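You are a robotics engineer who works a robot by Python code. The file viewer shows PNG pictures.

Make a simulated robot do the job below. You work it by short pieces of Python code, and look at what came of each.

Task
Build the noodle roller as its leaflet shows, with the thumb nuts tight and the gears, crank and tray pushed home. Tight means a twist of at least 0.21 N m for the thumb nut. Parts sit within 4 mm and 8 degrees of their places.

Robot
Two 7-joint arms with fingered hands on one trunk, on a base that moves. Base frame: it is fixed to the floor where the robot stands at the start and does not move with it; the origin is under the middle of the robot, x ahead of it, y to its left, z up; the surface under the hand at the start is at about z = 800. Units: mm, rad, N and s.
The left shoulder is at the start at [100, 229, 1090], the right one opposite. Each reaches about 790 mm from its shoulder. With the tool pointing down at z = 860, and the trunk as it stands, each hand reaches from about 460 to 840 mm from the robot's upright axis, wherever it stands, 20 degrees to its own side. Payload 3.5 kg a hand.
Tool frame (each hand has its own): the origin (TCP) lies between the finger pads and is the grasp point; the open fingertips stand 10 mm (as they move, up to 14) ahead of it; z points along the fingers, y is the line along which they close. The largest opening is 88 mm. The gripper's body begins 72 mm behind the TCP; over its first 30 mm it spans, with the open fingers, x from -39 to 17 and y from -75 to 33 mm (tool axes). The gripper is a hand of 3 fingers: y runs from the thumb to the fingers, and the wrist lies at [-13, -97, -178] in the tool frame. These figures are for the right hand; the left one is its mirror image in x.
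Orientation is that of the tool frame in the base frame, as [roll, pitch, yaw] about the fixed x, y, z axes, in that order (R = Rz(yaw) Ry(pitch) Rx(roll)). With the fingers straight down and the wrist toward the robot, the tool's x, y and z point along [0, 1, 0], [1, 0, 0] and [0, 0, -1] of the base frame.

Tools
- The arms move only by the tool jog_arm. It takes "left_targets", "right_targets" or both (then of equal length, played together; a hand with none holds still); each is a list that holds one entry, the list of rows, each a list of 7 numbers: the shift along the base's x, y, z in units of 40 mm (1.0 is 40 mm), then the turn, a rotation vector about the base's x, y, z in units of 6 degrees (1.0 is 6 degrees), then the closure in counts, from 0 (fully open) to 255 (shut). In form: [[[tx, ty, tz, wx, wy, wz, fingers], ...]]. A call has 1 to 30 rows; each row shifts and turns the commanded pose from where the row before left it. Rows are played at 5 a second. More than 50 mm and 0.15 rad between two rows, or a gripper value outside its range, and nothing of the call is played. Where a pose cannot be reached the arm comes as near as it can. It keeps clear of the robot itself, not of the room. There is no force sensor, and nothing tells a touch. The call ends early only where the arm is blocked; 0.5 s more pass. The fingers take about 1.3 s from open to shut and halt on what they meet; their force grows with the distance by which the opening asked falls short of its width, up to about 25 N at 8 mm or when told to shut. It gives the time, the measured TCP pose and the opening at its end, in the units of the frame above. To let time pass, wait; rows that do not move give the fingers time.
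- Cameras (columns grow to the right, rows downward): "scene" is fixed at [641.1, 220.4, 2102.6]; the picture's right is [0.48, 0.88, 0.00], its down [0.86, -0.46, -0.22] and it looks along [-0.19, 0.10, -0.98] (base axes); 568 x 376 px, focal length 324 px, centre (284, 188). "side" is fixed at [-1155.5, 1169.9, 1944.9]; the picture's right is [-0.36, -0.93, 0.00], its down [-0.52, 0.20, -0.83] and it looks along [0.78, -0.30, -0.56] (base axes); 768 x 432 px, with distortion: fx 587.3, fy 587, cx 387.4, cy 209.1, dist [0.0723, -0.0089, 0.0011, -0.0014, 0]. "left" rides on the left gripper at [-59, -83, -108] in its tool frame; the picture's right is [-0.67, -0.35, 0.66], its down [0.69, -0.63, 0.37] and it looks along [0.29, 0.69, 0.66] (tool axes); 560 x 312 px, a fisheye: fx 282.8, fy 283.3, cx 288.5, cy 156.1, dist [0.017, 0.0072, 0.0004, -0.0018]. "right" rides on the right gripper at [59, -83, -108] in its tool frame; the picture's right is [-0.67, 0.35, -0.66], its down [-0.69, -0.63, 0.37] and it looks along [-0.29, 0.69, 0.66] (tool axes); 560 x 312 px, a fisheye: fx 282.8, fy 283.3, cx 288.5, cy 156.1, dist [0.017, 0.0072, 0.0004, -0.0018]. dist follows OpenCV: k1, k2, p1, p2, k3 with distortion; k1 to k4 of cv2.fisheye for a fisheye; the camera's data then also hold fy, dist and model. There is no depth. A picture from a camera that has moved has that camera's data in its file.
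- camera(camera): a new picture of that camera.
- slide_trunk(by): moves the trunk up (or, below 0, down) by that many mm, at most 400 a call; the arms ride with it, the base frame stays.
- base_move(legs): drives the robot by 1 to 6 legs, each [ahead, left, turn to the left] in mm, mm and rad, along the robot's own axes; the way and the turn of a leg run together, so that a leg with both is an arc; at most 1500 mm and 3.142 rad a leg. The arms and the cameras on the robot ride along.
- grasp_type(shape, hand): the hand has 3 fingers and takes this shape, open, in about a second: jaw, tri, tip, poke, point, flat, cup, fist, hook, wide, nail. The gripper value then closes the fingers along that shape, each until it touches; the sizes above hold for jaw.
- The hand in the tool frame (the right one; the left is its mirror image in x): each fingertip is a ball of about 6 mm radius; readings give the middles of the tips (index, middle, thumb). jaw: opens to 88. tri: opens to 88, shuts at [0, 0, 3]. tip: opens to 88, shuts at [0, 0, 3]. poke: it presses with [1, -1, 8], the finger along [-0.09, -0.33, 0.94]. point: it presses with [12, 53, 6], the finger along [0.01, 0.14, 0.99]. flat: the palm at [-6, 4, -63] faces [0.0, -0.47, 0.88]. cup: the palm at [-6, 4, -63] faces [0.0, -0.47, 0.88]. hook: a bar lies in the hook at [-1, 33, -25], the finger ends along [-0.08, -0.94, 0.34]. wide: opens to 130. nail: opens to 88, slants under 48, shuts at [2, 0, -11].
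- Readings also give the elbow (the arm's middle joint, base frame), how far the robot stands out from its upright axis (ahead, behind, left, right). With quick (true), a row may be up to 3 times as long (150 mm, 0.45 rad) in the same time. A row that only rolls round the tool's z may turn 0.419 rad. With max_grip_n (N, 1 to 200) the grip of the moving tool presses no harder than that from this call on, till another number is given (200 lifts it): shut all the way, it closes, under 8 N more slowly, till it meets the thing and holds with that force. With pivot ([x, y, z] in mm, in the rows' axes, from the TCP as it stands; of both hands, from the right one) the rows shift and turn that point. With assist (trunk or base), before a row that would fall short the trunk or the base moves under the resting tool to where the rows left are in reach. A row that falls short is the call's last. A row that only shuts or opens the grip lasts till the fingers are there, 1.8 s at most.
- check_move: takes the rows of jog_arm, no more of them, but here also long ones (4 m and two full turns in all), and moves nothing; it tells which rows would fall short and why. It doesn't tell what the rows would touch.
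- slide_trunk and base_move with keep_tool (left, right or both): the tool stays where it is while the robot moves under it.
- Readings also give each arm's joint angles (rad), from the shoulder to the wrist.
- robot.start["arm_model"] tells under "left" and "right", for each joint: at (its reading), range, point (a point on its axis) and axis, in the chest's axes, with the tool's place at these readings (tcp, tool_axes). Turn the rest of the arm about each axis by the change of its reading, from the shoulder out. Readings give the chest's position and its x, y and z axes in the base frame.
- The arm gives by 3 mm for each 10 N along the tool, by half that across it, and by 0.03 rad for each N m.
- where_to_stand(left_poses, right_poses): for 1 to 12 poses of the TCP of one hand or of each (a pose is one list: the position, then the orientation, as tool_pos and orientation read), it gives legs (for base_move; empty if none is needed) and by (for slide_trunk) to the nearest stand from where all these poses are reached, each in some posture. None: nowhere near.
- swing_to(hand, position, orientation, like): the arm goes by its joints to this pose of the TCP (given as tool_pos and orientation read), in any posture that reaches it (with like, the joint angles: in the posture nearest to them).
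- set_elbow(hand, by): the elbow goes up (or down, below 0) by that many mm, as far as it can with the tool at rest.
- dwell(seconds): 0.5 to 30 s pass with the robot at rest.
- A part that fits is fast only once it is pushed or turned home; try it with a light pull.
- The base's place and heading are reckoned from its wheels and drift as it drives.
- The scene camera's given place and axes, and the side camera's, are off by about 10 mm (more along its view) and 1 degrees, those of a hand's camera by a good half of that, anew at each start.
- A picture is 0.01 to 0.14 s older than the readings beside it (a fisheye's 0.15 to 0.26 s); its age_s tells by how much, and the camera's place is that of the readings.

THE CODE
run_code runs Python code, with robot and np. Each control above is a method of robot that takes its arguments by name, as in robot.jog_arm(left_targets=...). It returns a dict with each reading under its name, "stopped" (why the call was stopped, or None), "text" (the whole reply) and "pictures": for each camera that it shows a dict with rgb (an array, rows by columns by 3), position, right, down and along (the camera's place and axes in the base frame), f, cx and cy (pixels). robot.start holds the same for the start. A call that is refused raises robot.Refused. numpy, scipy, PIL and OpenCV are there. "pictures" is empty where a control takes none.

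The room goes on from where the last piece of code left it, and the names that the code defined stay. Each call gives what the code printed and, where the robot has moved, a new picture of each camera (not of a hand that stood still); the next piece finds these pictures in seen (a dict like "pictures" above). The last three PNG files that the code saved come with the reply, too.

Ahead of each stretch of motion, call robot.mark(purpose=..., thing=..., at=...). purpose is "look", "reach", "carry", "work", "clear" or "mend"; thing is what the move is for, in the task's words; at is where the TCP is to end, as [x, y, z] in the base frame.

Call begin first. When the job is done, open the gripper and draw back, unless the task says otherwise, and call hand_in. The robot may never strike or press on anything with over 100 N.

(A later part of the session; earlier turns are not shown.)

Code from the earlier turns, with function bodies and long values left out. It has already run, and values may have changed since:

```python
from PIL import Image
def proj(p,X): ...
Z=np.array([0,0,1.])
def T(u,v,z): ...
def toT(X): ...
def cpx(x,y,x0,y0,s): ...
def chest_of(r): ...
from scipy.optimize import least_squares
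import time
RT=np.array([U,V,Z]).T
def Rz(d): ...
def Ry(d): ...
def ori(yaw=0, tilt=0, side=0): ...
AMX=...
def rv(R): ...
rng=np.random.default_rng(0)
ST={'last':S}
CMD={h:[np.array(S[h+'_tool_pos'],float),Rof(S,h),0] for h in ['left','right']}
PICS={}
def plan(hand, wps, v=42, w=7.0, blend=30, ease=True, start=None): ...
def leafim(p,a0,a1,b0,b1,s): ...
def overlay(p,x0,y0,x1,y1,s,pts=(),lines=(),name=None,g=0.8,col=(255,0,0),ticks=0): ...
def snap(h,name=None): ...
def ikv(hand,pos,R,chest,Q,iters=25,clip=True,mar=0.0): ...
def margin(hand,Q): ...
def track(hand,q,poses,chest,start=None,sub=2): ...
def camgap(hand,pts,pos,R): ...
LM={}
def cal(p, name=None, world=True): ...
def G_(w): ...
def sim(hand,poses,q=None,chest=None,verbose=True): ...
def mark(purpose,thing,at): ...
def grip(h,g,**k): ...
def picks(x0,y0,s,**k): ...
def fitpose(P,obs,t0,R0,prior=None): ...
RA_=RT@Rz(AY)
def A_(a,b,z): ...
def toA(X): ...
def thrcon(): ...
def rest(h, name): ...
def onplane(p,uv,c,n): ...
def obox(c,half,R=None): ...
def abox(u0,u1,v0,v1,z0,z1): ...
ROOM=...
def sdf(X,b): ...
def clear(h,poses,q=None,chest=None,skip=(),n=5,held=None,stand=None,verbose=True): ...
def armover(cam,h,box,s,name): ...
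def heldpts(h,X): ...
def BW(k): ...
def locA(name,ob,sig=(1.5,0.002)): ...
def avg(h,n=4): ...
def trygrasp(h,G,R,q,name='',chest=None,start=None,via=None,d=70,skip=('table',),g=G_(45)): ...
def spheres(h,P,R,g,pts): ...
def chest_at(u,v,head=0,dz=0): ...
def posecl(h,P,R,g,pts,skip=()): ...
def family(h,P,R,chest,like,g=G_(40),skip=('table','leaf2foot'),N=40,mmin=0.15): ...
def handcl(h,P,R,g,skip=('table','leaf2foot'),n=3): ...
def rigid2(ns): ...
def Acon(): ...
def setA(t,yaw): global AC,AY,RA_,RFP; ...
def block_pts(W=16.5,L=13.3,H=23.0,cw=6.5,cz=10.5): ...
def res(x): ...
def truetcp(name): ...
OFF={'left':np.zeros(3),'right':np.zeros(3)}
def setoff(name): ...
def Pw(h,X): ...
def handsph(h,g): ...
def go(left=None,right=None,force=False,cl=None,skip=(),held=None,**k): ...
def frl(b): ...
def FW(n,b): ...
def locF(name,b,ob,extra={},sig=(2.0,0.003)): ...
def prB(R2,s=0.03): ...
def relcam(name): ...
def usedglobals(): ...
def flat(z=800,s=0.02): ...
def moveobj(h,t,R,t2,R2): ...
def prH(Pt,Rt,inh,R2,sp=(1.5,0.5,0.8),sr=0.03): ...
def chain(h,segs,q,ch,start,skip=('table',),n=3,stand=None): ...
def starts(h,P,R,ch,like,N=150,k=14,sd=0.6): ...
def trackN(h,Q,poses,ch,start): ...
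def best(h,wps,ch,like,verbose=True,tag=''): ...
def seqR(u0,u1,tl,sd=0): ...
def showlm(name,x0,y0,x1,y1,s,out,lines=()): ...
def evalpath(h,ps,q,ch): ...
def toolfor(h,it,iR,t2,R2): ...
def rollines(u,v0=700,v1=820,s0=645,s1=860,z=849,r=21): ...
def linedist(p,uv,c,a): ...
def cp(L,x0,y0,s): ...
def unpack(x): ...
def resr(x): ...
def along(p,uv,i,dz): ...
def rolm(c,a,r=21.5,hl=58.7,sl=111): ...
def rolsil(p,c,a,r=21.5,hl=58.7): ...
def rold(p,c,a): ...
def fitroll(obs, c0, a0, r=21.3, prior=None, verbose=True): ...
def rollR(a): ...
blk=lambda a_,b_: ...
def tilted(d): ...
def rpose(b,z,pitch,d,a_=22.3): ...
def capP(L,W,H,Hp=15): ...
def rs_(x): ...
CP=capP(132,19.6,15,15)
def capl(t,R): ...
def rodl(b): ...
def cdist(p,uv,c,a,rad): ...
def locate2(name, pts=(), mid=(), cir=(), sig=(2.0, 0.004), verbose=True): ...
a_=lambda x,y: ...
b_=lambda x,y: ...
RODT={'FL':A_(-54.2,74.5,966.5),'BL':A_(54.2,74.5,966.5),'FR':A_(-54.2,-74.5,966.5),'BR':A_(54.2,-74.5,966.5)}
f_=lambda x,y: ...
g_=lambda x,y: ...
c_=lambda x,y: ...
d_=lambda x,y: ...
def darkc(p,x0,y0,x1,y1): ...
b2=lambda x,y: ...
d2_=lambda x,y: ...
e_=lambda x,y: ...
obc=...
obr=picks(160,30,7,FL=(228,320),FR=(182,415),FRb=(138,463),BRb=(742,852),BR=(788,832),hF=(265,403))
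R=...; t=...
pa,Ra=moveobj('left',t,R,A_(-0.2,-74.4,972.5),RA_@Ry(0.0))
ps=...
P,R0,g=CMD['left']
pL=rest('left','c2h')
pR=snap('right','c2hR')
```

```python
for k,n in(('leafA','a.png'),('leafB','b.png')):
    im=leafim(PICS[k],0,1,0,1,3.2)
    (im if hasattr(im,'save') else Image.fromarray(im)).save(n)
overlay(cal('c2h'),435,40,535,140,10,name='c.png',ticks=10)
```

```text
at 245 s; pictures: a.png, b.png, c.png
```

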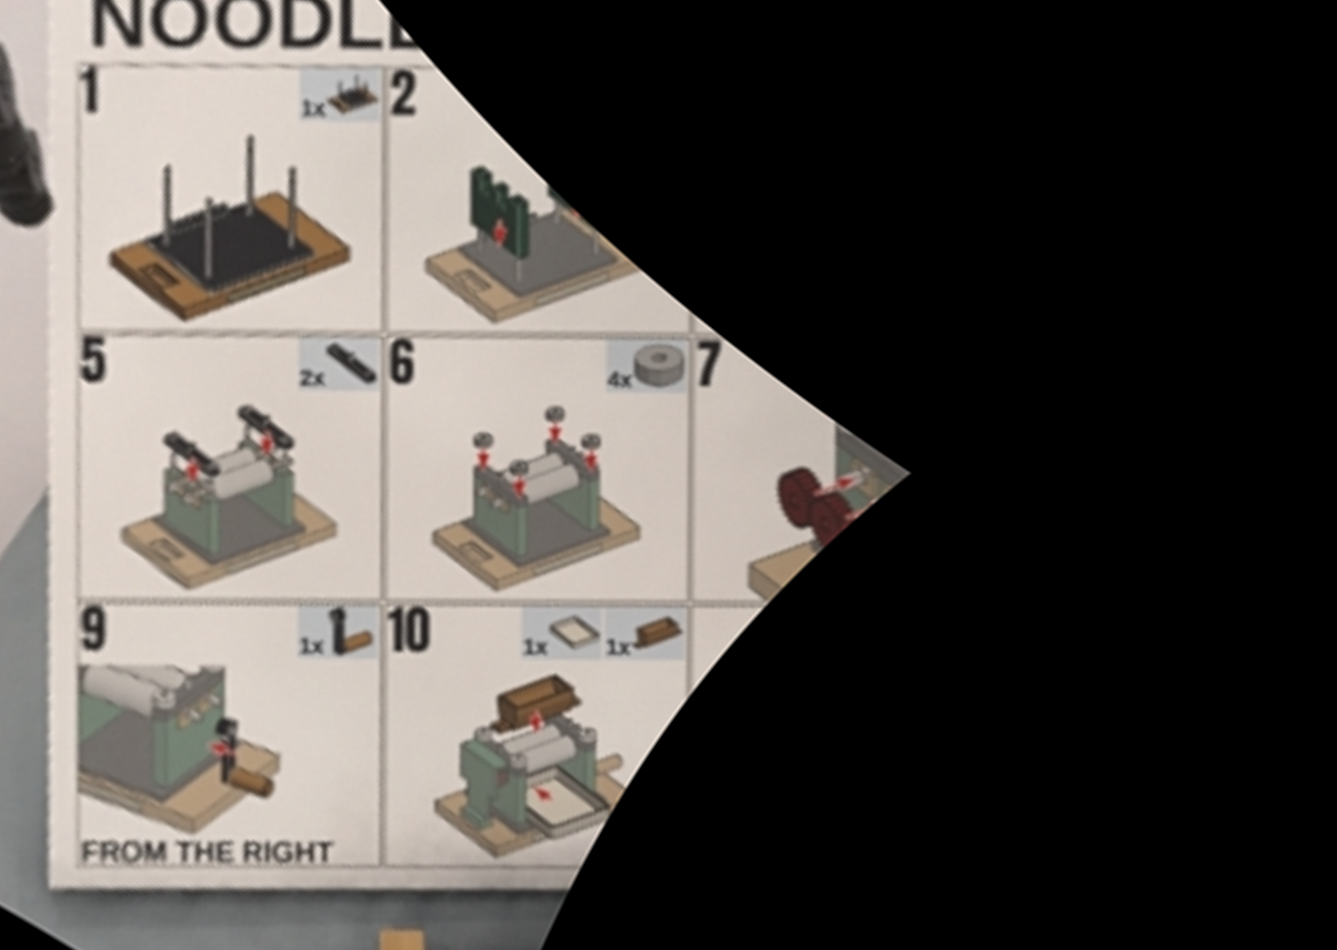

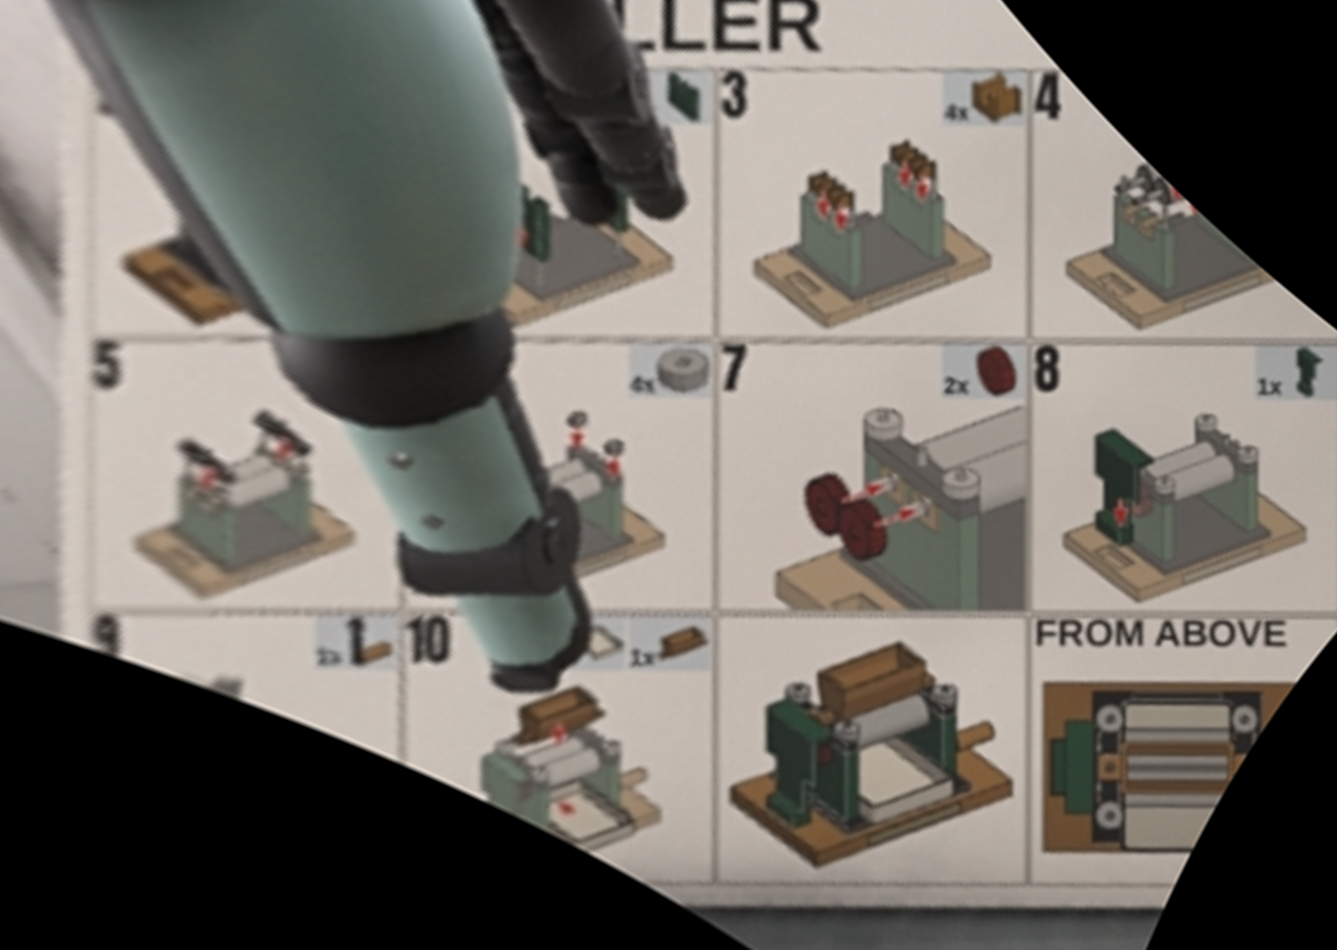

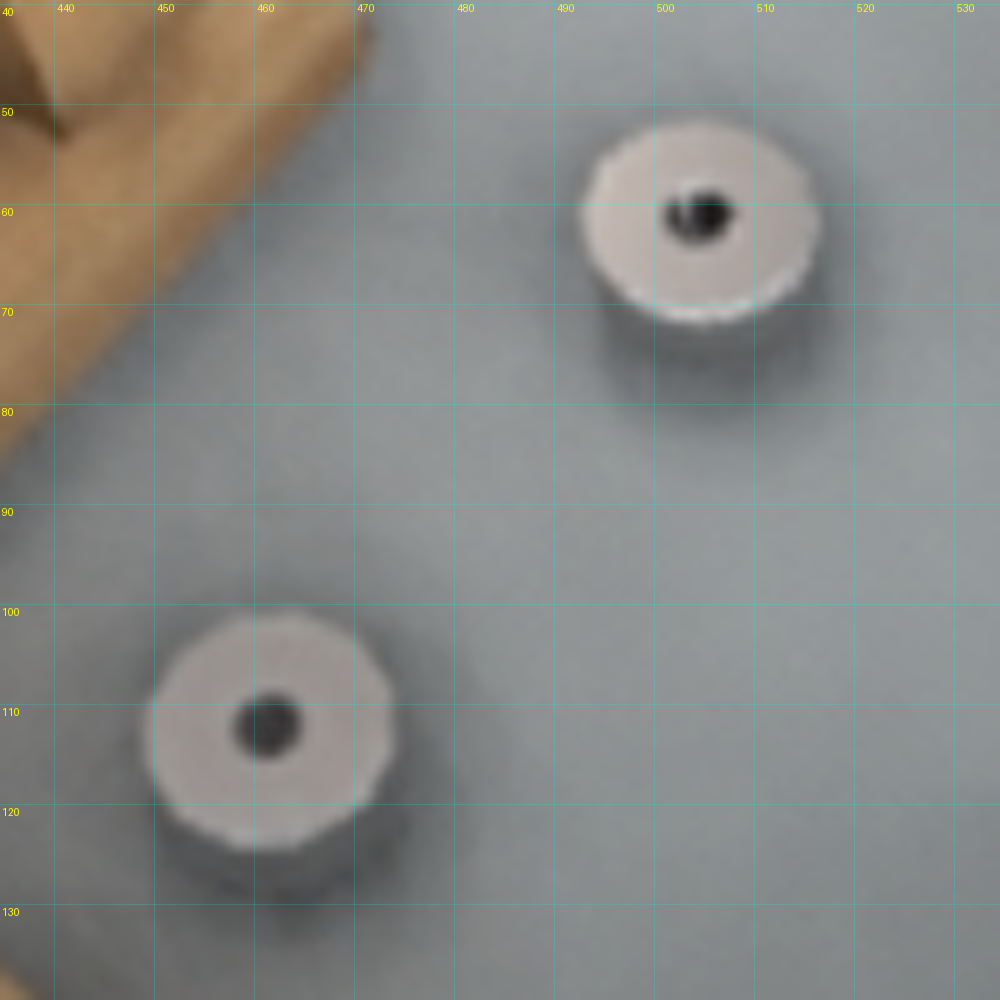

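```python
def sweep(h,X,y0,y1,q,ch,start,step=15,pr=True):
    ps=plan(h,[(X+Z*40,ori(y0),G_(45)),(X,ori(y0),G_(45))],start=start);tr=track(h,q,ps,ch);q=tr[-1][0];out=[]
    for y in np.arange(y0,y1-0.1,-step) if y1<y0 else np.arange(y0,y1+0.1,step):
        tr=track(h,q,[(X,ori(y),0)],ch,sub=3);q,pts,e=tr[-1];m,j=margin(h,q)
        out.append((y,round(float(m),2),int(j),round(float(e),1),round(float(camgap(h,pts,X,ori(y)))),toT(pts[3]).round(0),q.round(2)))
        if pr: print(*out[-1])
    return out
ch=chest_of(ST['last'])
for nm in('FR','BR'):
    print(nm);sweep('right',RODT[nm]*[1,1,0]+Z*965,135,-105,ST['last']['right_joint angles'],ch,CMD['right'])
print('left FR');_=sweep('left',RODT['FR']*[1,1,0]+Z*965,-135,105,ST['last']['left_joint angles'],ch,CMD['left'])
```

```text
FR
135.0 0.34 5 0.0 62 [ 298. -192. 1120.] [ 1.22  0.58 -0.9   1.24  2.53 -2.04 -0.81]
120.0 0.48 5 0.0 68 [ 286. -216. 1111.] [ 1.16  0.65 -0.86  1.37  2.38 -1.83 -0.67]
105.0 0.65 5 0.0 79 [ 274. -238. 1105.] [ 1.1   0.71 -0.83  1.51  2.21 -1.64 -0.48]
90.0 0.84 5 0.0 90 [ 262. -256. 1102.] [ 1.05  0.77 -0.83  1.64  2.03 -1.46 -0.25]
75.0 0.75 4 0.0 98 [ 253. -271. 1103.] [ 1.03  0.82 -0.85  1.76  1.81 -1.33  0.05]
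60.0 0.64 4 0.0 100 [ 249. -278. 1105.] [ 1.02  0.85 -0.88  1.87  1.59 -1.28  0.41]
45.0 0.56 4 0.0 100 [ 249. -279. 1106.] [ 1.02  0.86 -0.91  1.96  1.39 -1.34  0.82]
30.0 0.5 4 0.0 100 [ 254. -271. 1105.] [ 1.04  0.83 -0.94  2.01  1.26 -1.5   1.22]
15.0 0.48 4 0.0 100 [ 263. -257. 1104.] [ 1.07  0.78 -0.99  2.03  1.23 -1.72  1.61]
0.0 0.49 4 0.0 100 [ 274. -238. 1106.] [ 1.12  0.72 -1.03  2.02  1.28 -1.97  2.  ]
-15.0 0.54 4 0.0 100 [ 287. -216. 1112.] [ 1.18  0.66 -1.08  1.98  1.42 -2.22  2.41]
-30.0 0.18 7 0.0 100 [ 300. -194. 1130.] [ 1.27  0.61 -1.17  1.9   1.64 -2.43  2.82]
-45.0 -0.19 7 0.0 100 [ 313. -171. 1162.] [ 1.41  0.58 -1.3   1.8   1.88 -2.51  3.19]
-60.0 -0.45 7 0.0 100 [ 321. -148. 1192.] [ 1.53  0.53 -1.42  1.68  2.09 -2.49  3.45]
-75.0 -0.63 7 0.0 100 [ 324. -125. 1213.] [ 1.63  0.48 -1.52  1.55  2.27 -2.45  3.63]
-90.0 -0.78 7 0.0 100 [ 325. -106. 1227.] [ 1.69  0.44 -1.61  1.42  2.43 -2.41  3.78]
-105.0 -0.9 7 0.0 100 [ 324.  -91. 1235.] [ 1.74  0.4  -1.68  1.28  2.6  -2.37  3.91]
BR
135.0 0.16 6 56.8 64 [ 306.  -62. 1118.] [ 1.32  0.05  0.49  0.61  1.39 -2.71 -0.93]
120.0 0.24 4 7.5 69 [ 318.  -65. 1165.] [ 1.46  0.11  0.45  0.27  1.25 -2.29 -1.06]
105.0 0.4 2 0.0 51 [ 301.  -52. 1107.] [ 1.29  0.    0.51  0.68  1.3  -2.42 -0.7 ]
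90.0 0.33 2 0.0 42 [ 283.  -42. 1071.] [ 1.18 -0.07  0.51  0.95  1.24 -2.39 -0.49]
75.0 0.28 2 0.0 43 [ 265.  -33. 1046.] [ 1.08 -0.13  0.48  1.15  1.12 -2.28 -0.33]
60.0 0.22 2 0.0 53 [ 249.  -23. 1027.] [ 1.01 -0.18  0.44  1.31  0.96 -2.17 -0.18]
45.0 0.18 2 0.0 66 [ 233.  -13. 1013.] [ 0.95 -0.23  0.39  1.42  0.77 -2.06 -0.02]
30.0 0.13 2 0.0 79 [ 219.   -2. 1004.] [ 0.9  -0.27  0.33  1.5   0.57 -1.96  0.16]
15.0 0.08 2 0.0 89 [ 209.   10. 1000.] [ 0.87 -0.32  0.28  1.54  0.35 -1.89  0.37]
0.0 0.04 2 0.0 97 [ 202.   23. 1002.] [ 0.87 -0.36  0.25  1.53  0.13 -1.85  0.61]
-15.0 -0.01 2 0.0 100 [ 199.   36. 1009.] [ 0.89 -0.41  0.25  1.48 -0.07 -1.85  0.86]
-30.0 -0.05 2 0.0 100 [ 201.   49. 1021.] [ 0.94 -0.45  0.28  1.39 -0.25 -1.89  1.14]
-45.0 -0.08 2 0.0 100 [ 208.   60. 1039.] [ 1.03 -0.48  0.36  1.27 -0.39 -1.95  1.44]
-60.0 -0.09 2 0.0 100 [ 220.   68. 1063.] [ 1.15 -0.49  0.49  1.11 -0.49 -2.05  1.76]
-75.0 -0.07 2 0.0 100 [ 238.   70. 1093.] [ 1.3  -0.47  0.67  0.9  -0.54 -2.16  2.12]
-90.0 0.01 2 0.0 100 [ 264.   58. 1133.] [ 1.47 -0.39  0.89  0.6  -0.54 -2.28  2.54]
-105.0 0.03 2 16.0 116 [ 269.   57. 1149.] [ 1.55 -0.37  1.11  0.54 -0.55 -2.42  2.87]
left FR
-135.0 0.48 2 0.0 59 [ 301.  298. 1115.] [ 1.33  0.08 -0.68  0.83  2.22 -2.1  -0.75]
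-120.0 0.56 2 0.0 65 [ 299.  329. 1094.] [ 1.24  0.16 -0.69  1.05  2.08 -1.9  -0.55]
-105.0 0.62 2 0.0 77 [ 294.  353. 1077.] [ 1.17  0.22 -0.7   1.23  1.91 -1.74 -0.32]
-90.0 0.67 2 0.0 90 [ 288.  371. 1066.] [ 1.12  0.27 -0.73  1.39  1.73 -1.61 -0.06]
-75.0 0.7 2 0.0 99 [ 284.  383. 1059.] [ 1.09  0.3  -0.76  1.51  1.53 -1.54  0.26]
-60.0 0.71 2 0.0 102 [ 281.  387. 1055.] [ 1.07  0.31 -0.8   1.61  1.34 -1.55  0.6 ]
-45.0 0.69 2 0.0 102 [ 280.  382. 1051.] [ 1.07  0.29 -0.83  1.67  1.19 -1.64  0.96]
-30.0 0.65 2 0.0 102 [ 278.  369. 1048.] [ 1.07  0.25 -0.85  1.69  1.1  -1.81  1.31]
-15.0 0.58 2 0.0 102 [ 275.  348. 1044.] [ 1.07  0.18 -0.86  1.68  1.06 -2.02  1.65]
0.0 0.48 2 0.0 102 [ 267.  321. 1038.] [ 1.06  0.08 -0.84  1.62  1.05 -2.27  1.96]
15.0 0.34 6 0.0 102 [ 253.  287. 1029.] [ 1.04 -0.05 -0.77  1.52  1.05 -2.53  2.26]
30.0 0.1 6 0.0 102 [ 230.  247. 1024.] [ 1.   -0.21 -0.65  1.39  0.99 -2.77  2.52]
45.0 -0.06 6 0.0 102 [ 208.  207. 1031.] [ 1.   -0.38 -0.47  1.23  0.86 -2.92  2.75]
60.0 -0.14 6 0.0 102 [ 196.  174. 1052.] [ 1.06 -0.52 -0.24  1.05  0.71 -3.    2.97]
75.0 -0.21 2 0.0 102 [ 196.  152. 1084.] [ 1.21 -0.61  0.07  0.84  0.56 -3.02  3.21]
90.0 -0.48 7 0.0 102 [ 212.  144. 1127.] [ 1.44 -0.61  0.44  0.56  0.46 -3.    3.49]
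105.0 -0.96 7 13.4 100 [ 240.  159. 1162.] [ 1.58 -0.48  0.36  0.31  0.92 -3.09  3.96]
at 245 s; pictures: none, as the robot has not moved
```

```python
def stroke(h,X,ch,ymid,N=120,step=10,like=None,sd=0.6):
    r_=AMX[h]['rng']
    Q=rng.uniform(r_[:,0]+.2,r_[:,1]-.2,(N,7)) if like is None else np.array(like)+rng.normal(0,sd,(N,7))
    Q,e,pts=ikv(h,X,ori(ymid),ch,Q,30)
    ok=(e<0.5)&(margin(h,Q)[0]>0.1)&(pts[:,3,2]>985)&(camgap(h,pts,X,ori(ymid))>55);Q0=Q[ok]
    if not len(Q0): return []
    lim=[]
    for sg in(1,-1):
        Q=Q0.copy();al=np.ones(len(Q),bool);y=np.full(len(Q),float(ymid))
        for k in range(1,28):
            R=ori(ymid+sg*k*step);Q2,e,pts=ikv(h,X,R,ch,Q,5,False)
            al&=(e<0.5)&(margin(h,Q2)[0]>0.1)&(pts[:,3,2]>985)&(camgap(h,pts,X,R)>55)&(np.abs(Q2-Q).max(1)<0.45)&(Q2[:,3]>0.4)
            y[al]=ymid+sg*k*step;Q=Q2
            if not al.any(): break
        lim.append(y)
    o=np.argsort(-(lim[0]-lim[1]))
    return [(lim[0][i]-lim[1][i],lim[0][i],lim[1][i],Q0[i].round(2)) for i in o]
t0=time.time()
for dz in(0,120,250):
  for v in(-20,130,280):
    ch_=chest_at(-40,v,0,dz)
    for nm in('FR','BR'):
        o=stroke('right',RODT[nm]*[1,1,0]+Z*965,ch_,40,N=80)
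        print(dz,v,nm,o[0] if o else None,[a[0] for a in o[:8]])
print(time.time()-t0)
```

```text
0 -20 FR (np.float64(180.0), np.float64(130.0), np.float64(-50.0), array([ 2.21,  0.73, -1.62,  1.9 ,  1.65, -1.06,  1.4 ])) [np.float64(180.0), np.float64(170.0), np.float64(170.0), np.float64(150.0), np.float64(150.0), np.float64(150.0), np.float64(140.0), np.float64(140.0)]
0 -20 BR (np.float64(170.0), np.float64(110.0), np.float64(-60.0), array([ 2.08,  0.63, -1.56,  1.44,  1.82, -1.03,  0.94])) [np.float64(170.0), np.float64(170.0), np.float64(170.0), np.float64(170.0), np.float64(160.0), np.float64(160.0), np.float64(160.0), np.float64(150.0)]
0 130 FR (np.float64(200.0), np.float64(40.0), np.float64(-160.0), array([ 2.69,  1.03, -2.36,  2.16, -1.69,  0.42, -2.33])) [np.float64(200.0), np.float64(160.0), np.float64(160.0), np.float64(160.0), np.float64(150.0), np.float64(150.0), np.float64(140.0), np.float64(80.0)]
0 130 BR (np.float64(170.0), np.float64(110.0), np.float64(-60.0), array([ 1.85,  1.04, -1.35,  1.72,  1.82, -1.13,  0.77])) [np.float64(170.0), np.float64(160.0), np.float64(140.0), np.float64(140.0), np.float64(130.0), np.float64(80.0), np.float64(70.0), np.float64(60.0)]
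0 280 FR (np.float64(140.0), np.float64(100.0), np.float64(-40.0), array([ 0.91,  1.3 , -0.23,  2.15,  1.97, -1.65,  0.76])) [np.float64(140.0), np.float64(140.0), np.float64(140.0), np.float64(140.0), np.float64(140.0), np.float64(140.0), np.float64(140.0), np.float64(140.0)]
0 280 BR (np.float64(160.0), np.float64(90.0), np.float64(-70.0), array([ 1.79,  1.4 , -1.41,  1.73,  2.07, -1.03,  0.3 ])) [np.float64(160.0), np.float64(160.0), np.float64(160.0), np.float64(160.0), np.float64(160.0), np.float64(130.0), np.float64(130.0), np.float64(120.0)]
120 -20 FR (np.float64(190.0), np.float64(160.0), np.float64(-30.0), array([ 1.41,  0.52, -1.21,  1.76,  1.27, -1.38,  1.28])) [np.float64(190.0), np.float64(180.0), np.float64(180.0), np.float64(180.0), np.float64(180.0), np.float64(180.0), np.float64(180.0), np.float64(180.0)]
120 -20 BR (np.float64(140.0), np.float64(90.0), np.float64(-50.0), array([ 1.98,  0.39, -2.02,  1.24,  1.86, -0.51,  0.77])) [np.float64(140.0), np.float64(140.0), np.float64(140.0), np.float64(140.0), np.float64(140.0), np.float64(140.0), np.float64(140.0), np.float64(140.0)]
120 130 FR (np.float64(280.0), np.float64(50.0), np.float64(-230.0), array([ 2.02,  0.95, -2.09,  2.03, -2.36,  0.54, -2.01])) [np.float64(280.0), np.float64(280.0), np.float64(180.0), np.float64(170.0), np.float64(160.0), np.float64(140.0), np.float64(140.0), np.float64(140.0)]
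120 130 BR (np.float64(190.0), np.float64(120.0), np.float64(-70.0), array([ 1.64,  0.87, -1.59,  1.54,  1.61, -0.77,  0.65])) [np.float64(190.0), np.float64(190.0), np.float64(190.0), np.float64(180.0), np.float64(170.0), np.float64(170.0), np.float64(170.0), np.float64(170.0)]
120 280 FR (np.float64(270.0), np.float64(40.0), np.float64(-230.0), array([ 2.12,  1.3 , -2.4 ,  2.04, -1.87,  0.23, -2.62])) [np.float64(270.0), np.float64(270.0), np.float64(270.0), np.float64(170.0), np.float64(170.0), np.float64(150.0), np.float64(150.0), np.float64(30.0)]
120 280 BR (np.float64(190.0), np.float64(120.0), np.float64(-70.0), array([ 1.26,  1.15, -1.15,  1.55,  1.8 , -0.94,  0.21])) [np.float64(190.0), np.float64(190.0), np.float64(190.0), np.float64(180.0), np.float64(180.0), np.float64(180.0), np.float64(180.0), np.float64(180.0)]
250 -20 FR (np.float64(170.0), np.float64(110.0), np.float64(-60.0), array([ 1.23,  0.36, -1.5 ,  1.39,  1.02, -0.91,  1.13])) [np.float64(170.0), np.float64(160.0), np.float64(160.0), np.float64(160.0), np.float64(160.0), np.float64(160.0), np.float64(160.0), np.float64(150.0)]
250 -20 BR (np.float64(50.0), np.float64(50.0), np.float64(0.0), array([ 1.27,  0.08, -1.35,  0.61,  1.49, -0.73,  0.31])) [np.float64(50.0), np.float64(50.0), np.float64(50.0), np.float64(50.0), np.float64(50.0), np.float64(50.0), np.float64(50.0), np.float64(50.0)]
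250 130 FR (np.float64(230.0), np.float64(150.0), np.float64(-80.0), array([ 0.77,  0.66, -0.98,  1.66,  1.07, -1.1 ,  0.67])) [np.float64(230.0), np.float64(230.0), np.float64(230.0), np.float64(220.0), np.float64(210.0), np.float64(210.0), np.float64(210.0), np.float64(210.0)]
250 130 BR (np.float64(130.0), np.float64(70.0), np.float64(-60.0), array([ 1.04,  0.5 , -1.11,  1.07,  1.38, -0.86,  0.26])) [np.float64(130.0), np.float64(130.0), np.float64(130.0), np.float64(130.0), np.float64(130.0), np.float64(130.0), np.float64(130.0), np.float64(130.0)]
250 280 FR (np.float64(340.0), np.float64(270.0), np.float64(-70.0), array([ 0.7 ,  1.04, -1.  ,  1.68,  1.36, -0.81,  0.27])) [np.float64(340.0), np.float64(330.0), np.float64(310.0), np.float64(310.0), np.float64(310.0), np.float64(310.0), np.float64(280.0), np.float64(280.0)]
250 280 BR (np.float64(160.0), np.float64(70.0), np.float64(-90.0), array([ 0.72,  0.52, -0.38,  1.08,  1.35, -1.24, -0.17])) [np.float64(160.0), np.float64(160.0), np.float64(160.0), np.float64(160.0), np.float64(160.0), np.float64(160.0), np.float64(160.0), np.float64(160.0)]
4.235505819320679
at 245 s; pictures: none, as the robot has not moved
```

```python
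for k in('guard','posts','postpins','rack','rackpin','bowl'): print(k,toT(ROOM[k][0]).round(0),ROOM[k][1])
qR=ST['last']['right_joint angles']
for nm in('n1','n2'):
  X=LM[nm]*[1,1,0]+Z*812
  for y in(-30,-15,0,15,30,45,60):
    ps=plan('right',[(X+Z*200,ori(y),G_(46)),(X,ori(y),G_(46))]);print(nm,y,end=' ');sim('right',ps);print('    ',clear('right',ps[-4:],q=track('right',qR,ps[:-4],ch)[-1][0],skip=('table',),n=3,verbose=False))
overlay(cal('c1d'),405,0,535,120,8,name='a.png',ticks=10,g=0.7)
overlay(cal('c1a'),135,0,305,150,6,name='b.png',ticks=10,g=0.7)
```

```text
guard [294. 125. 872.] [31.5 60.  72.5]
posts [384. -98. 864.] [104.   15.5  63.5]
postpins [384. -97. 876.] [93.   5.  75.5]
rack [ 446. -100.  809.] [201.5  27.5   9. ]
rackpin [599. -98. 857.] [ 5.  5. 57.]
bowl [541. -99. 830.] [31. 31. 30.]
n1 -30 right NOT OK rows 21 min margin -0.07 j7 row 16 err 0.0 camgap 90 max dq 0.24 elbow zmin 1098 end elb [ 271. -237. 1098.] q [ 1.15  0.73 -1.65  2.05  1.16 -2.02  2.95]
     [('guard', (-27, 'cam', 3)), ('wood', (1, 'fing', 3)), ('rack', (33, 'fing', 3))]
n1 -15 right NOT OK rows 19 min margin 0.10 j4 row 12 err 0.0 camgap 90 max dq 0.25 elbow zmin 1083 end elb [ 246. -267. 1083.] q [ 1.03  0.81 -1.55  2.11  0.91 -1.85  2.56]
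     [('guard', (-29, 'cam', 3)), ('wood', (-1, 'fing', 3)), ('postpins', (31, 'fore', 3))]
n1 0 right NOT OK rows 17 min margin 0.07 j4 row 10 err 0.0 camgap 90 max dq 0.26 elbow zmin 1070 end elb [ 216. -294. 1070.] q [ 0.9   0.89 -1.43  2.14  0.73 -1.62  2.13]
     [('guard', (-9, 'cam', 2)), ('wood', (-1, 'fing', 3)), ('posts', (21, 'wrist', 3))]
n1 15 right NOT OK rows 14 min margin 0.07 j4 row 8 err 0.0 camgap 91 max dq 0.29 elbow zmin 1059 end elb [ 188. -314. 1059.] q [ 0.77  0.94 -1.28  2.14  0.65 -1.36  1.69]
     [('wood', (-2, 'fing', 3)), ('posts', (5, 'wrist', 3)), ('postpins', (12, 'wrist', 3))]
n1 30 right ok rows 12 min margin 0.11 j4 row 6 err 0.0 camgap 91 max dq 0.31 elbow zmin 1053 end elb [ 167. -326. 1053.] q [ 0.67  0.97 -1.15  2.11  0.7  -1.13  1.23]
     [('posts', (-7, 'wrist', 3)), ('postpins', (-3, 'wrist', 3)), ('wood', (-1, 'fing', 3))]
n1 45 right ok rows 11 min margin 0.17 j4 row 5 err 0.0 camgap 92 max dq 0.27 elbow zmin 1050 end elb [ 157. -330. 1050.] q [ 0.63  0.98 -1.05  2.06  0.9  -0.96  0.74]
     [('posts', (-16, 'wrist', 3)), ('postpins', (-14, 'wrist', 3)), ('wood', (2, 'fing', 3))]
n1 60 right ok rows 11 min margin 0.26 j4 row 5 err 0.0 camgap 90 max dq 0.17 elbow zmin 1047 end elb [ 156. -329. 1047.] q [ 0.61  0.97 -0.98  1.98  1.2  -0.91  0.23]
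     [('postpins', (-22, 'wrist', 3)), ('posts', (-21, 'wrist', 3)), ('wood', (8, 'fing', 3))]
n2 -30 right NOT OK rows 21 min margin -0.54 j7 row 16 err 0.0 camgap 90 max dq 0.30 elbow zmin 1099 end elb [ 280. -219. 1099.] q [ 1.2   0.67 -1.87  2.27  1.28 -2.26  3.39]
     [('guard', (20, 'cam', 3)), ('rack', (32, 'fing', 3)), ('posts', (36, 'fing', 3))]
n2 -15 right NOT OK rows 19 min margin -0.18 j4 row 12 err 0.0 camgap 91 max dq 0.34 elbow zmin 1082 end elb [ 251. -259. 1082.] q [ 1.06  0.78 -1.79  2.33  0.97 -2.12  2.95]
     [('posts', (38, 'palm', 2)), ('rack', (39, 'fing', 3)), ('guard', (45, 'cam', 2))]
n2 0 right NOT OK rows 17 min margin -0.21 j4 row 10 err 0.0 camgap 91 max dq 0.35 elbow zmin 1066 end elb [ 210. -298. 1066.] q [ 0.89  0.9  -1.64  2.36  0.67 -1.86  2.44]
     [('posts', (40, 'palm', 3)), ('rack', (48, 'fing', 3)), ('postpins', (51, 'palm', 3))]
n2 15 right NOT OK rows 14 min margin -0.23 j4 row 8 err 0.0 camgap 91 max dq 0.36 elbow zmin 1054 end elb [ 166. -328. 1054.] q [ 0.7   0.99 -1.44  2.37  0.51 -1.55  1.92]
     [('posts', (35, 'palm', 3)), ('postpins', (49, 'palm', 2)), ('rack', (50, 'thumb', 3))]
n2 30 right NOT OK rows 12 min margin -0.20 j4 row 6 err 0.0 camgap 92 max dq 0.38 elbow zmin 1049 end elb [ 132. -345. 1049.] q [ 0.55  1.04 -1.25  2.35  0.51 -1.26  1.43]
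     [('posts', (23, 'palm', 3)), ('postpins', (36, 'wrist', 3)), ('guard', (43, 'fing', 3))]
n2 45 right NOT OK rows 12 min margin -0.14 j4 row 6 err 0.0 camgap 91 max dq 0.30 elbow zmin 1048 end elb [ 114. -352. 1048.] q [ 0.47  1.07 -1.1   2.31  0.66 -1.04  0.94]
     [('posts', (9, 'wrist', 3)), ('postpins', (20, 'wrist', 3)), ('guard', (35, 'fing', 3))]
n2 60 right NOT OK rows 12 min margin -0.06 j4 row 6 err 0.0 camgap 90 max dq 0.20 elbow zmin 1049 end elb [ 110. -354. 1049.] q [ 0.44  1.07 -1.01  2.25  0.93 -0.93  0.45]
     [('posts', (-6, 'wrist', 3)), ('postpins', (3, 'wrist', 3)), ('guard', (30, 'fing', 3))]
at 245 s; pictures: a.png, b.png
```

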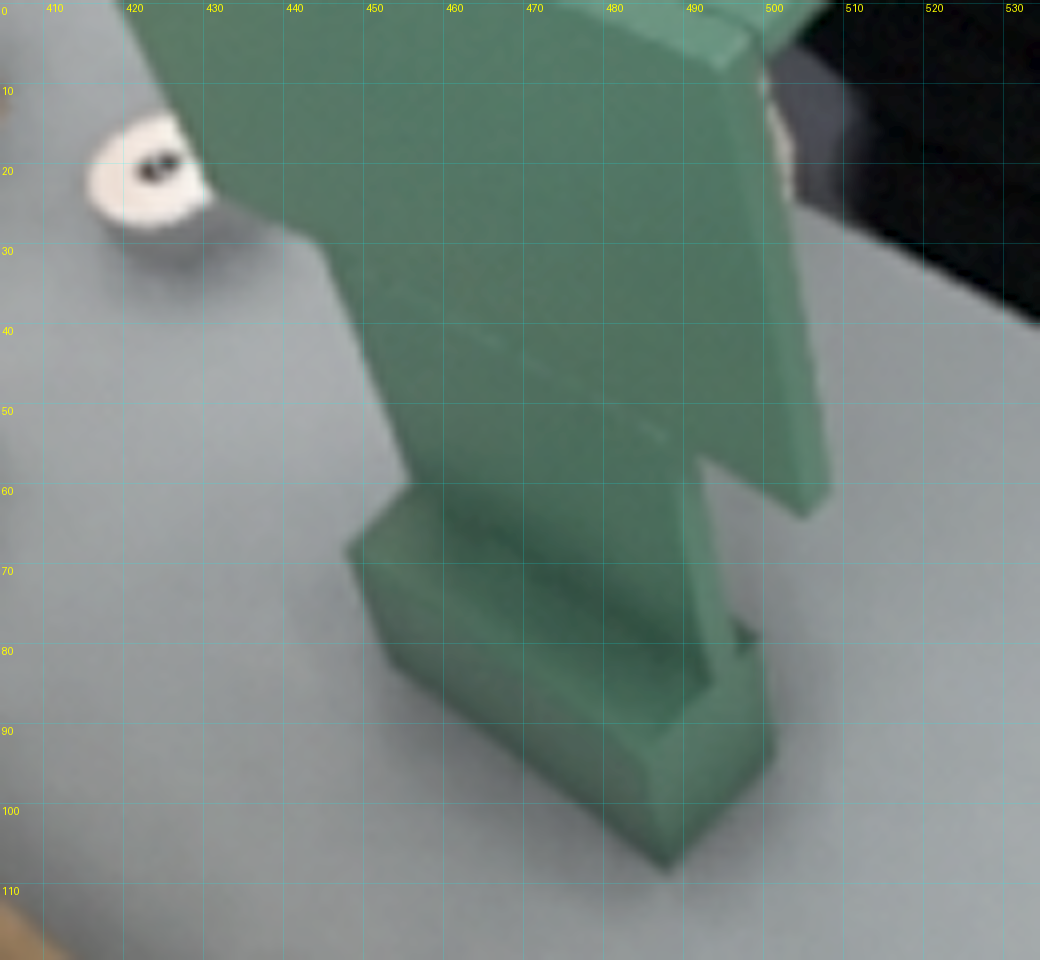

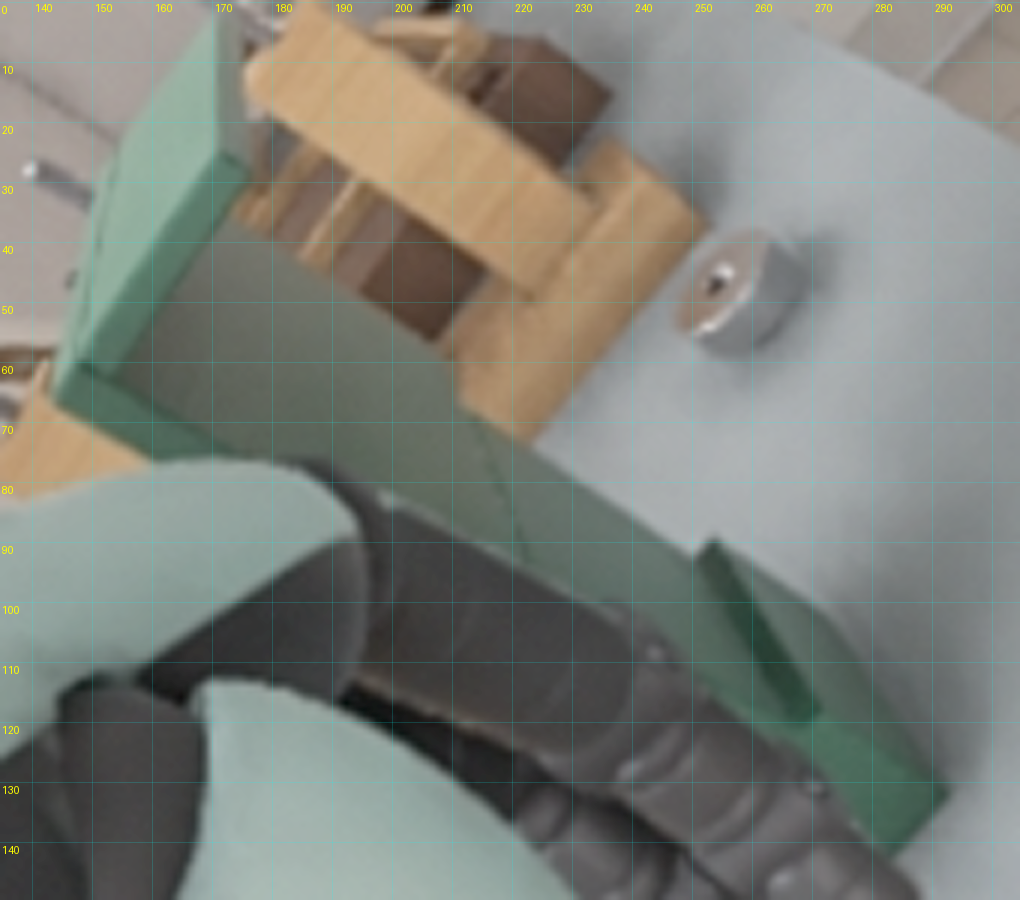

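```python
def gdP(Lf,wf,hf,Ls,xs0,xs1,z1,Lp,z2,xl,tl):
    P={}
    for nx,sx in(('B',1),('F',-1)):
        for ny,sy in(('L',1),('R',-1)):
            k=nx+ny;xs=xs1 if sx>0 else xs0
            P['fb'+k]=[sx*wf,sy*Lf,0];P['ft'+k]=[sx*wf,sy*Lf,hf];P['sb'+k]=[xs,sy*Ls,hf];P['st'+k]=[xs,sy*Ls,z1];P['pb'+k]=[xs,sy*Lp,z1];P['pt'+k]=[xs,sy*Lp,z2];P['pl'+k]=[xs,sy*Lp,z2-tl]
            P['lt'+ny]=[-xl,sy*Lp,z2];P['lb'+ny]=[-xl,sy*Lp,z2-tl]
    return {k:np.array(v,float) for k,v in P.items()}
og={'c1d':picks(405,0,8,ftBR=(345,548),ftBL=(645,752),fbBR=(392,662),fbBL=(668,876),fbFL=(777,755),ftFL=(758,637),sbBR=(412,482),sbBL=(712,685),stBR=(320,243),pbBR=(212,195),pbBL=(803,520),pbFL=(832,493),ptBL=(720,70)),
    'c1a':picks(135,0,6,ltL=(222,152),lbL=(250,175),ptFL=(80,362),ptBL=(50,400),plFL=(108,375),ftFR=(715,540),ftFL=(820,712),fbFL=(950,795),fbFR=(830,615))}
def rs_(x):
    Pg=gdP(*x[3:]);R=RT@Rz(x[2]);t=T(x[0],x[1],800)
    return np.concatenate([(proj(cal(k),[R@Pg[n]+t for n in ob])-np.array(list(ob.values()))).ravel() for k,ob in og.items()])
s=least_squares(rs_,[305,125,0,29,12,24,29,-8,-2,85,50,150,35,5],loss='soft_l1');print(s.x.round(1),s.fun.round(1))
GX=s.x.copy();GP=gdP(*GX[3:])
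def gdl(t,R):
    b=lambda ns:[R@GP[n]+t for n in ns]
    return [b([p+k for k in('BL','BR','FR','FL','BL')]) for p in('fb','ft','sb','pb','pt')]+[b([p+k,q+k]) for p,q in(('fb','ft'),('sb','st'),('pb','pt')) for k in('BL','BR','FR','FL')]+[b(['ptFL','ltL','ltR','ptFR']),b(['plFL','lbL','lbR','plFR']),b(['ltL','lbL']),b(['ltR','lbR'])]
gt,gR=T(GX[0],GX[1],800),RT@Rz(GX[2])
overlay(cal('c1d'),405,0,535,120,6,lines=gdl(gt,gR),name='a.png',g=0.7)
overlay(cal('c1a'),135,0,305,150,5,lines=gdl(gt,gR),name='b.png',g=0.7)
```

```text
[311.1 120.7  -0.   29.6  12.6  28.9  29.8  -8.   -2.5  78.7  51.4 145.5  33.6   3.5] [ 0.3 -0.  -0.3  0.4  0.   0.  -0.2 -0.8 -0.1 -0.   0.  -0.5 -0.1 -0.   0.3 -0.3 -0.   0.4 -0.  -0.3  0.2  0.2  0.1 -0.3 -0.3 -0.8 -0.1  0.3 -0.  -0.4 -0.1 -0.2  0.3
  0.7  0.   0.4 -0.3 -0.4  0.6  0.3  0.4  0.4 -0.2  0.4]
at 245 s; pictures: a.png, b.png
```

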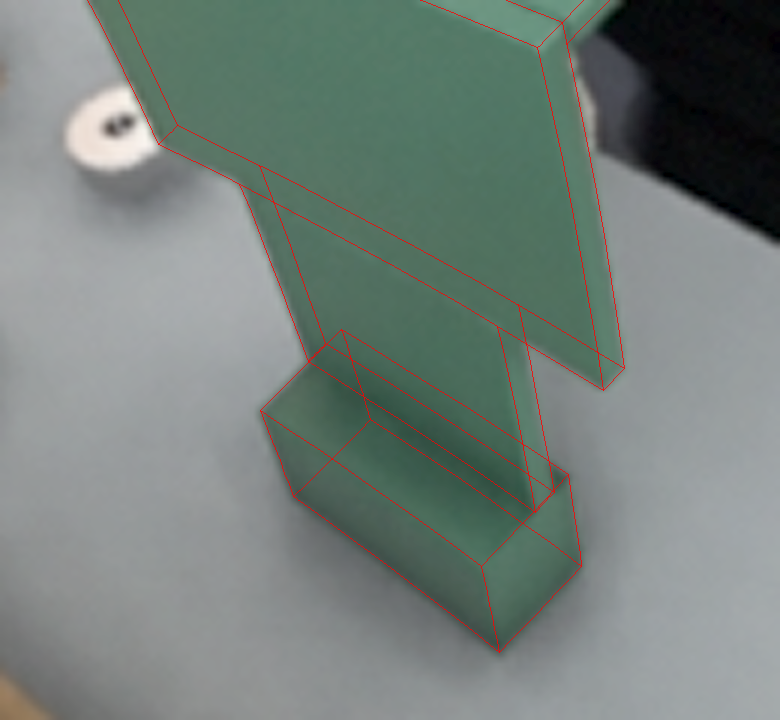

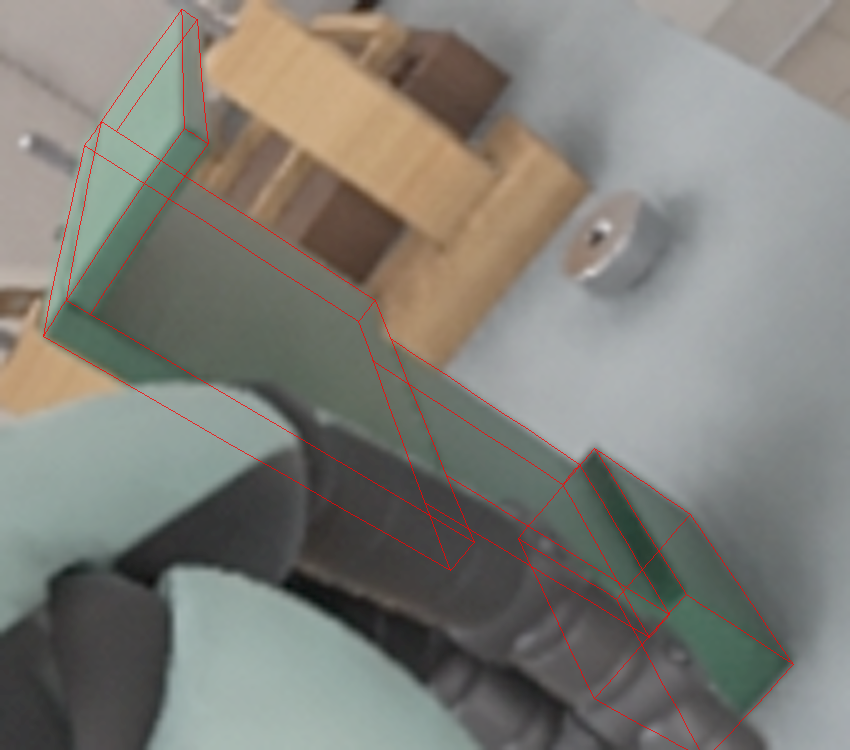

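```python
ROOM['guard']=abox(276,310,68,173,878,946.5);ROOM['guardf']=abox(298,324,90,151,800,880)
qL=ST['last']['left_joint angles']
def bestpose(h,X,R,ch,like,g,skip=('table',),N=60,sd=0.45,mmin=0.12):
    Q=np.array(like)+rng.normal(0,sd,(N,7));Q,e,pts=ikv(h,X,R,ch,Q,20);m=margin(h,Q)[0]
    ok=(e<0.5)&(m>mmin)&(np.sign(Q[:,4])==np.sign(like[4]))&(np.sign(Q[:,5])==np.sign(like[5]))
    o=sorted([(posecl(h,X,R,g,pt,skip),round(float(mm),2),toT(pt[3]).round(0),q.round(2)) for q,pt,mm in zip(Q[ok],pts[ok],m[ok])],key=lambda a:-a[0][0])
    return o
for dz in(120,250):
  ch_=chest_at(-40,130,0,dz)
  for nm in('n1','n2'):
    X=LM[nm]*[1,1,0]+Z*812
    for h,ys,like in(('left',(-50,-35,-20,0),[1,.3,-.8,1.8,1,-1.7,1.2]),('right',(0,15,30),[.8,.9,-1.2,2,.7,-1.3,1.5])):
      for y in ys:
        o=bestpose(h,X,ori(y),ch_,like,G_(42));print(dz,nm,h,y,len(o),o[0] if o else None)
```

```text
120 n1 left -50 60 ((-20, 'guard', 'wrist'), 0.34, array([157., 312., 924.]), array([ 0.59, -0.07, -0.81,  1.58,  0.62, -1.5 ,  0.61]))
120 n1 left -35 60 ((-14, 'guard', 'wrist'), 0.52, array([237., 341., 976.]), array([ 0.91,  0.12, -1.18,  1.6 ,  0.7 , -1.52,  1.35]))
120 n1 left -20 58 ((-1, 'wood', 'fing'), 0.53, array([ 303.,  307., 1079.]), array([ 1.36,  0.13, -1.62,  1.57,  0.94, -1.51,  2.09]))
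120 n1 left 0 56 ((-1, 'posts', 'cam'), 0.29, array([196., 282., 956.]), array([ 0.8 , -0.11, -1.1 ,  1.45,  0.57, -2.  ,  1.98]))
120 n1 right 0 60 ((-2, 'guard', 'cam'), 0.32, array([ 196., -299., 1029.]), array([ 0.76,  0.88, -1.22,  2.19,  0.73, -1.71,  2.02]))
120 n1 right 15 60 ((-1, 'wood', 'fing'), 0.32, array([ 184., -317., 1040.]), array([ 0.73,  0.95, -1.18,  2.19,  0.67, -1.42,  1.65]))
120 n1 right 30 60 ((-7, 'posts', 'wrist'), 0.34, array([ 209., -328., 1091.]), array([ 0.93,  1.06, -1.41,  2.17,  0.63, -1.07,  1.46]))
120 n2 left -50 59 ((-1, 'guard', 'wrist'), 0.53, array([204., 355., 947.]), array([ 0.77,  0.13, -1.24,  1.82,  0.68, -1.56,  1.18]))
120 n2 left -35 59 ((16, 'guard', 'wrist'), 0.51, array([232., 340., 971.]), array([ 0.91,  0.11, -1.38,  1.8 ,  0.7 , -1.73,  1.67]))
120 n2 left -20 60 ((32, 'guard', 'fore'), 0.42, array([209., 319., 955.]), array([ 0.83,  0.02, -1.34,  1.75,  0.69, -1.97,  1.94]))
120 n2 left 0 53 ((46, 'guard', 'palm'), 0.25, array([145., 281., 927.]), array([ 0.61, -0.16, -1.22,  1.63,  0.54, -2.24,  2.13]))
120 n2 right 0 4 ((40, 'posts', 'palm'), 0.13, array([ -55., -171.,  897.]), array([-0.16,  0.25, -0.55,  2.38,  0.27, -1.74,  1.06]))
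120 n2 right 15 0 None
120 n2 right 30 4 ((23, 'posts', 'palm'), 0.12, array([  37., -310.,  960.]), array([ 0.12,  0.79, -0.71,  2.39,  0.64, -1.42,  0.96]))
250 n1 left -50 59 ((-20, 'guard', 'wrist'), 0.38, array([ 226.,  293., 1159.]), array([ 1.05, -0.02, -1.78,  0.94,  0.72, -0.55,  1.13]))
250 n1 left -35 58 ((-14, 'guard', 'wrist'), 0.35, array([ 188.,  298., 1114.]), array([ 0.82, -0.05, -1.42,  0.95,  0.48, -0.86,  1.23]))
250 n1 left -20 57 ((-1, 'wood', 'fing'), 0.29, array([ 191.,  278., 1125.]), array([ 0.88, -0.11, -1.54,  0.91,  0.5 , -1.04,  1.67]))
250 n1 left 0 34 ((-1, 'posts', 'cam'), 0.14, array([ 157.,  243., 1113.]), array([ 0.76, -0.26, -1.32,  0.75,  0.36, -1.27,  1.89]))
250 n1 right 0 60 ((-2, 'guard', 'cam'), 0.79, array([  44., -204., 1045.]), array([ 0.16,  0.39, -0.74,  1.62,  0.22, -1.2 ,  1.24]))
250 n1 right 15 60 ((-1, 'wood', 'fing'), 0.88, array([ 148., -268., 1128.]), array([ 0.59,  0.71, -1.35,  1.64,  0.34, -0.97,  1.56]))
250 n1 right 30 60 ((-7, 'posts', 'wrist'), 0.9, array([ 175., -275., 1160.]), array([ 0.73,  0.77, -1.53,  1.61,  0.33, -0.7 ,  1.4 ]))
250 n2 left -50 59 ((-1, 'guard', 'wrist'), 0.32, array([ 243.,  268., 1198.]), array([ 1.25, -0.08, -2.14,  1.26,  0.48, -0.73,  1.94]))
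250 n2 left -35 60 ((16, 'guard', 'wrist'), 0.41, array([ 186.,  317., 1108.]), array([ 0.8 ,  0.01, -1.63,  1.26,  0.43, -1.11,  1.62]))
250 n2 left -20 49 ((32, 'guard', 'wrist'), 0.25, array([  76.,  294., 1049.]), array([ 0.34, -0.15, -1.13,  1.2 ,  0.04, -1.26,  1.37]))
250 n2 left 0 49 ((46, 'guard', 'palm'), 0.21, array([ 121.,  271., 1076.]), array([ 0.56, -0.2 , -1.39,  1.08,  0.3 , -1.56,  2.05]))
250 n2 right 0 60 ((40, 'posts', 'palm'), 0.65, array([ 148., -272., 1131.]), array([ 0.62,  0.73, -1.62,  1.87,  0.31, -1.43,  2.22]))
250 n2 right 15 60 ((35, 'posts', 'palm'), 0.61, array([ 201., -262., 1180.]), array([ 0.89,  0.74, -1.95,  1.87,  0.21, -1.2 ,  2.28]))
250 n2 right 30 59 ((23, 'posts', 'palm'), 0.67, array([  19., -281., 1079.]), array([ 0.1 ,  0.68, -0.92,  1.84,  0.36, -0.9 ,  0.83]))
at 245 s; pictures: none, as the robot has not moved
```

```python
OFF['right']=T(1.5,-4,-1)
X1=LM['n1']*[1,1,0]+Z*812.5
wA=[(T(420,-50,1075),ori(45),G_(44)),(X1+T(-2,0,170),ori(10),G_(42)),(X1+T(-2,0,50),ori(10),G_(41))]
psA=plan('right',wA,v=34);ok,qa=sim('right',psA);clear('right',psA,n=5)
XB=RODT['BR']*[1,1,0]
segs=[('pick',[(X1+T(-1.5,0,0),ori(10),G_(40))]),('carry',[(X1+T(-2,0,60),ori(10),G_(30)),(T(385,0,1010),ori(20),G_(30)),(XB+T(-20,-5,1025),ori(90),G_(30)),(XB+Z*995,ori(100),G_(30))])]
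q,st=chain('right',segs,qa,ch,list(psA[-1]),n=4)
o=sweep('right',XB+Z*965,120,-75,q,ch,st,step=15)
```

```text
right NOT OK rows 14 min margin 0.08 j4 row 9 err 0.0 camgap 91 max dq 0.26 elbow zmin 1086 end elb [ 204. -316. 1086.] q [ 0.87  0.98 -1.27  2.27  0.82 -1.57  1.87]
  clear: [('wood', (27, 'fing', 13)), ('guard', (31, 'cam', 13)), ('postpins', (32, 'wrist', 13)), ('posts', (37, 'palm', 13)), ('capR', (45, 'fing', 11))]
pick: right ok rows 2 min margin 0.30 j4 row 0 err 0.0 camgap 100 max dq 0.08 elbow zmin 1061 end elb [ 195. -309. 1061.] q [ 0.8   0.93 -1.32  2.15  0.66 -1.45  1.83]
  clear: [('wood', (1, 'fing', 1)), ('posts', (11, 'wrist', 1)), ('postpins', (17, 'wrist', 1)), ('guard', (18, 'cam', 1))]
carry: right ok rows 18 min margin 0.17 j4 row 3 err 0.0 camgap 73 max dq 0.22 elbow zmin 1071 end elb [ 316. -157. 1159.] q [ 1.39  0.51 -0.91  0.82  2.36 -1.73 -0.72]
  clear: [('wood', (12, 'fing', 0)), ('guard', (18, 'cam', 0)), ('postpins', (19, 'wrist', 0)), ('posts', (22, 'wrist', 0))]
120.0 0.14 4 6.0 75 [ 319.  -61. 1178.] [ 1.53  0.23 -0.95  0.17  2.54 -2.07 -1.16]
105.0 -0.33 4 0.0 80 [ 306.   -2. 1200.] [ 1.65  0.06 -0.95 -0.3   2.53 -1.96 -1.27]
90.0 -0.61 4 0.0 82 [ 292.   32. 1209.] [ 1.72 -0.05 -0.97 -0.57  2.55 -1.82 -1.26]
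75.0 -0.81 4 0.0 84 [ 277.   59. 1212.] [ 1.76 -0.15 -0.98 -0.77  2.56 -1.68 -1.21]
60.0 -0.96 4 0.0 86 [ 259.   84. 1211.] [ 1.79 -0.24 -1.   -0.93  2.57 -1.53 -1.12]
45.0 -1.08 4 0.0 90 [ 241.  105. 1207.] [ 1.81 -0.33 -1.02 -1.05  2.55 -1.36 -0.99]
30.0 -1.16 4 0.0 95 [ 221.  123. 1200.] [ 1.83 -0.42 -1.05 -1.13  2.48 -1.19 -0.8 ]
15.0 -1.2 4 0.0 99 [ 203.  137. 1194.] [ 1.83 -0.5  -1.08 -1.17  2.33 -1.04 -0.53]
0.0 -1.2 4 0.0 100 [ 189.  147. 1188.] [ 1.84 -0.56 -1.12 -1.16  2.11 -0.93 -0.15]
-15.0 -1.15 4 0.0 100 [ 180.  151. 1182.] [ 1.83 -0.59 -1.16 -1.11  1.84 -0.91  0.32]
-30.0 -1.06 4 0.0 100 [ 179.  151. 1176.] [ 1.81 -0.6  -1.22 -1.03  1.62 -1.01  0.82]
-45.0 -0.93 4 0.0 100 [ 187.  146. 1174.] [ 1.79 -0.57 -1.25 -0.9   1.48 -1.2   1.27]
-60.0 -0.77 4 0.0 100 [ 204.  134. 1178.] [ 1.78 -0.5  -1.24 -0.73  1.42 -1.43  1.7 ]
-75.0 -0.55 4 0.0 100 [ 228.  115. 1185.] [ 1.76 -0.4  -1.19 -0.52  1.42 -1.7   2.13]
at 245 s; pictures: none, as the robot has not moved
```

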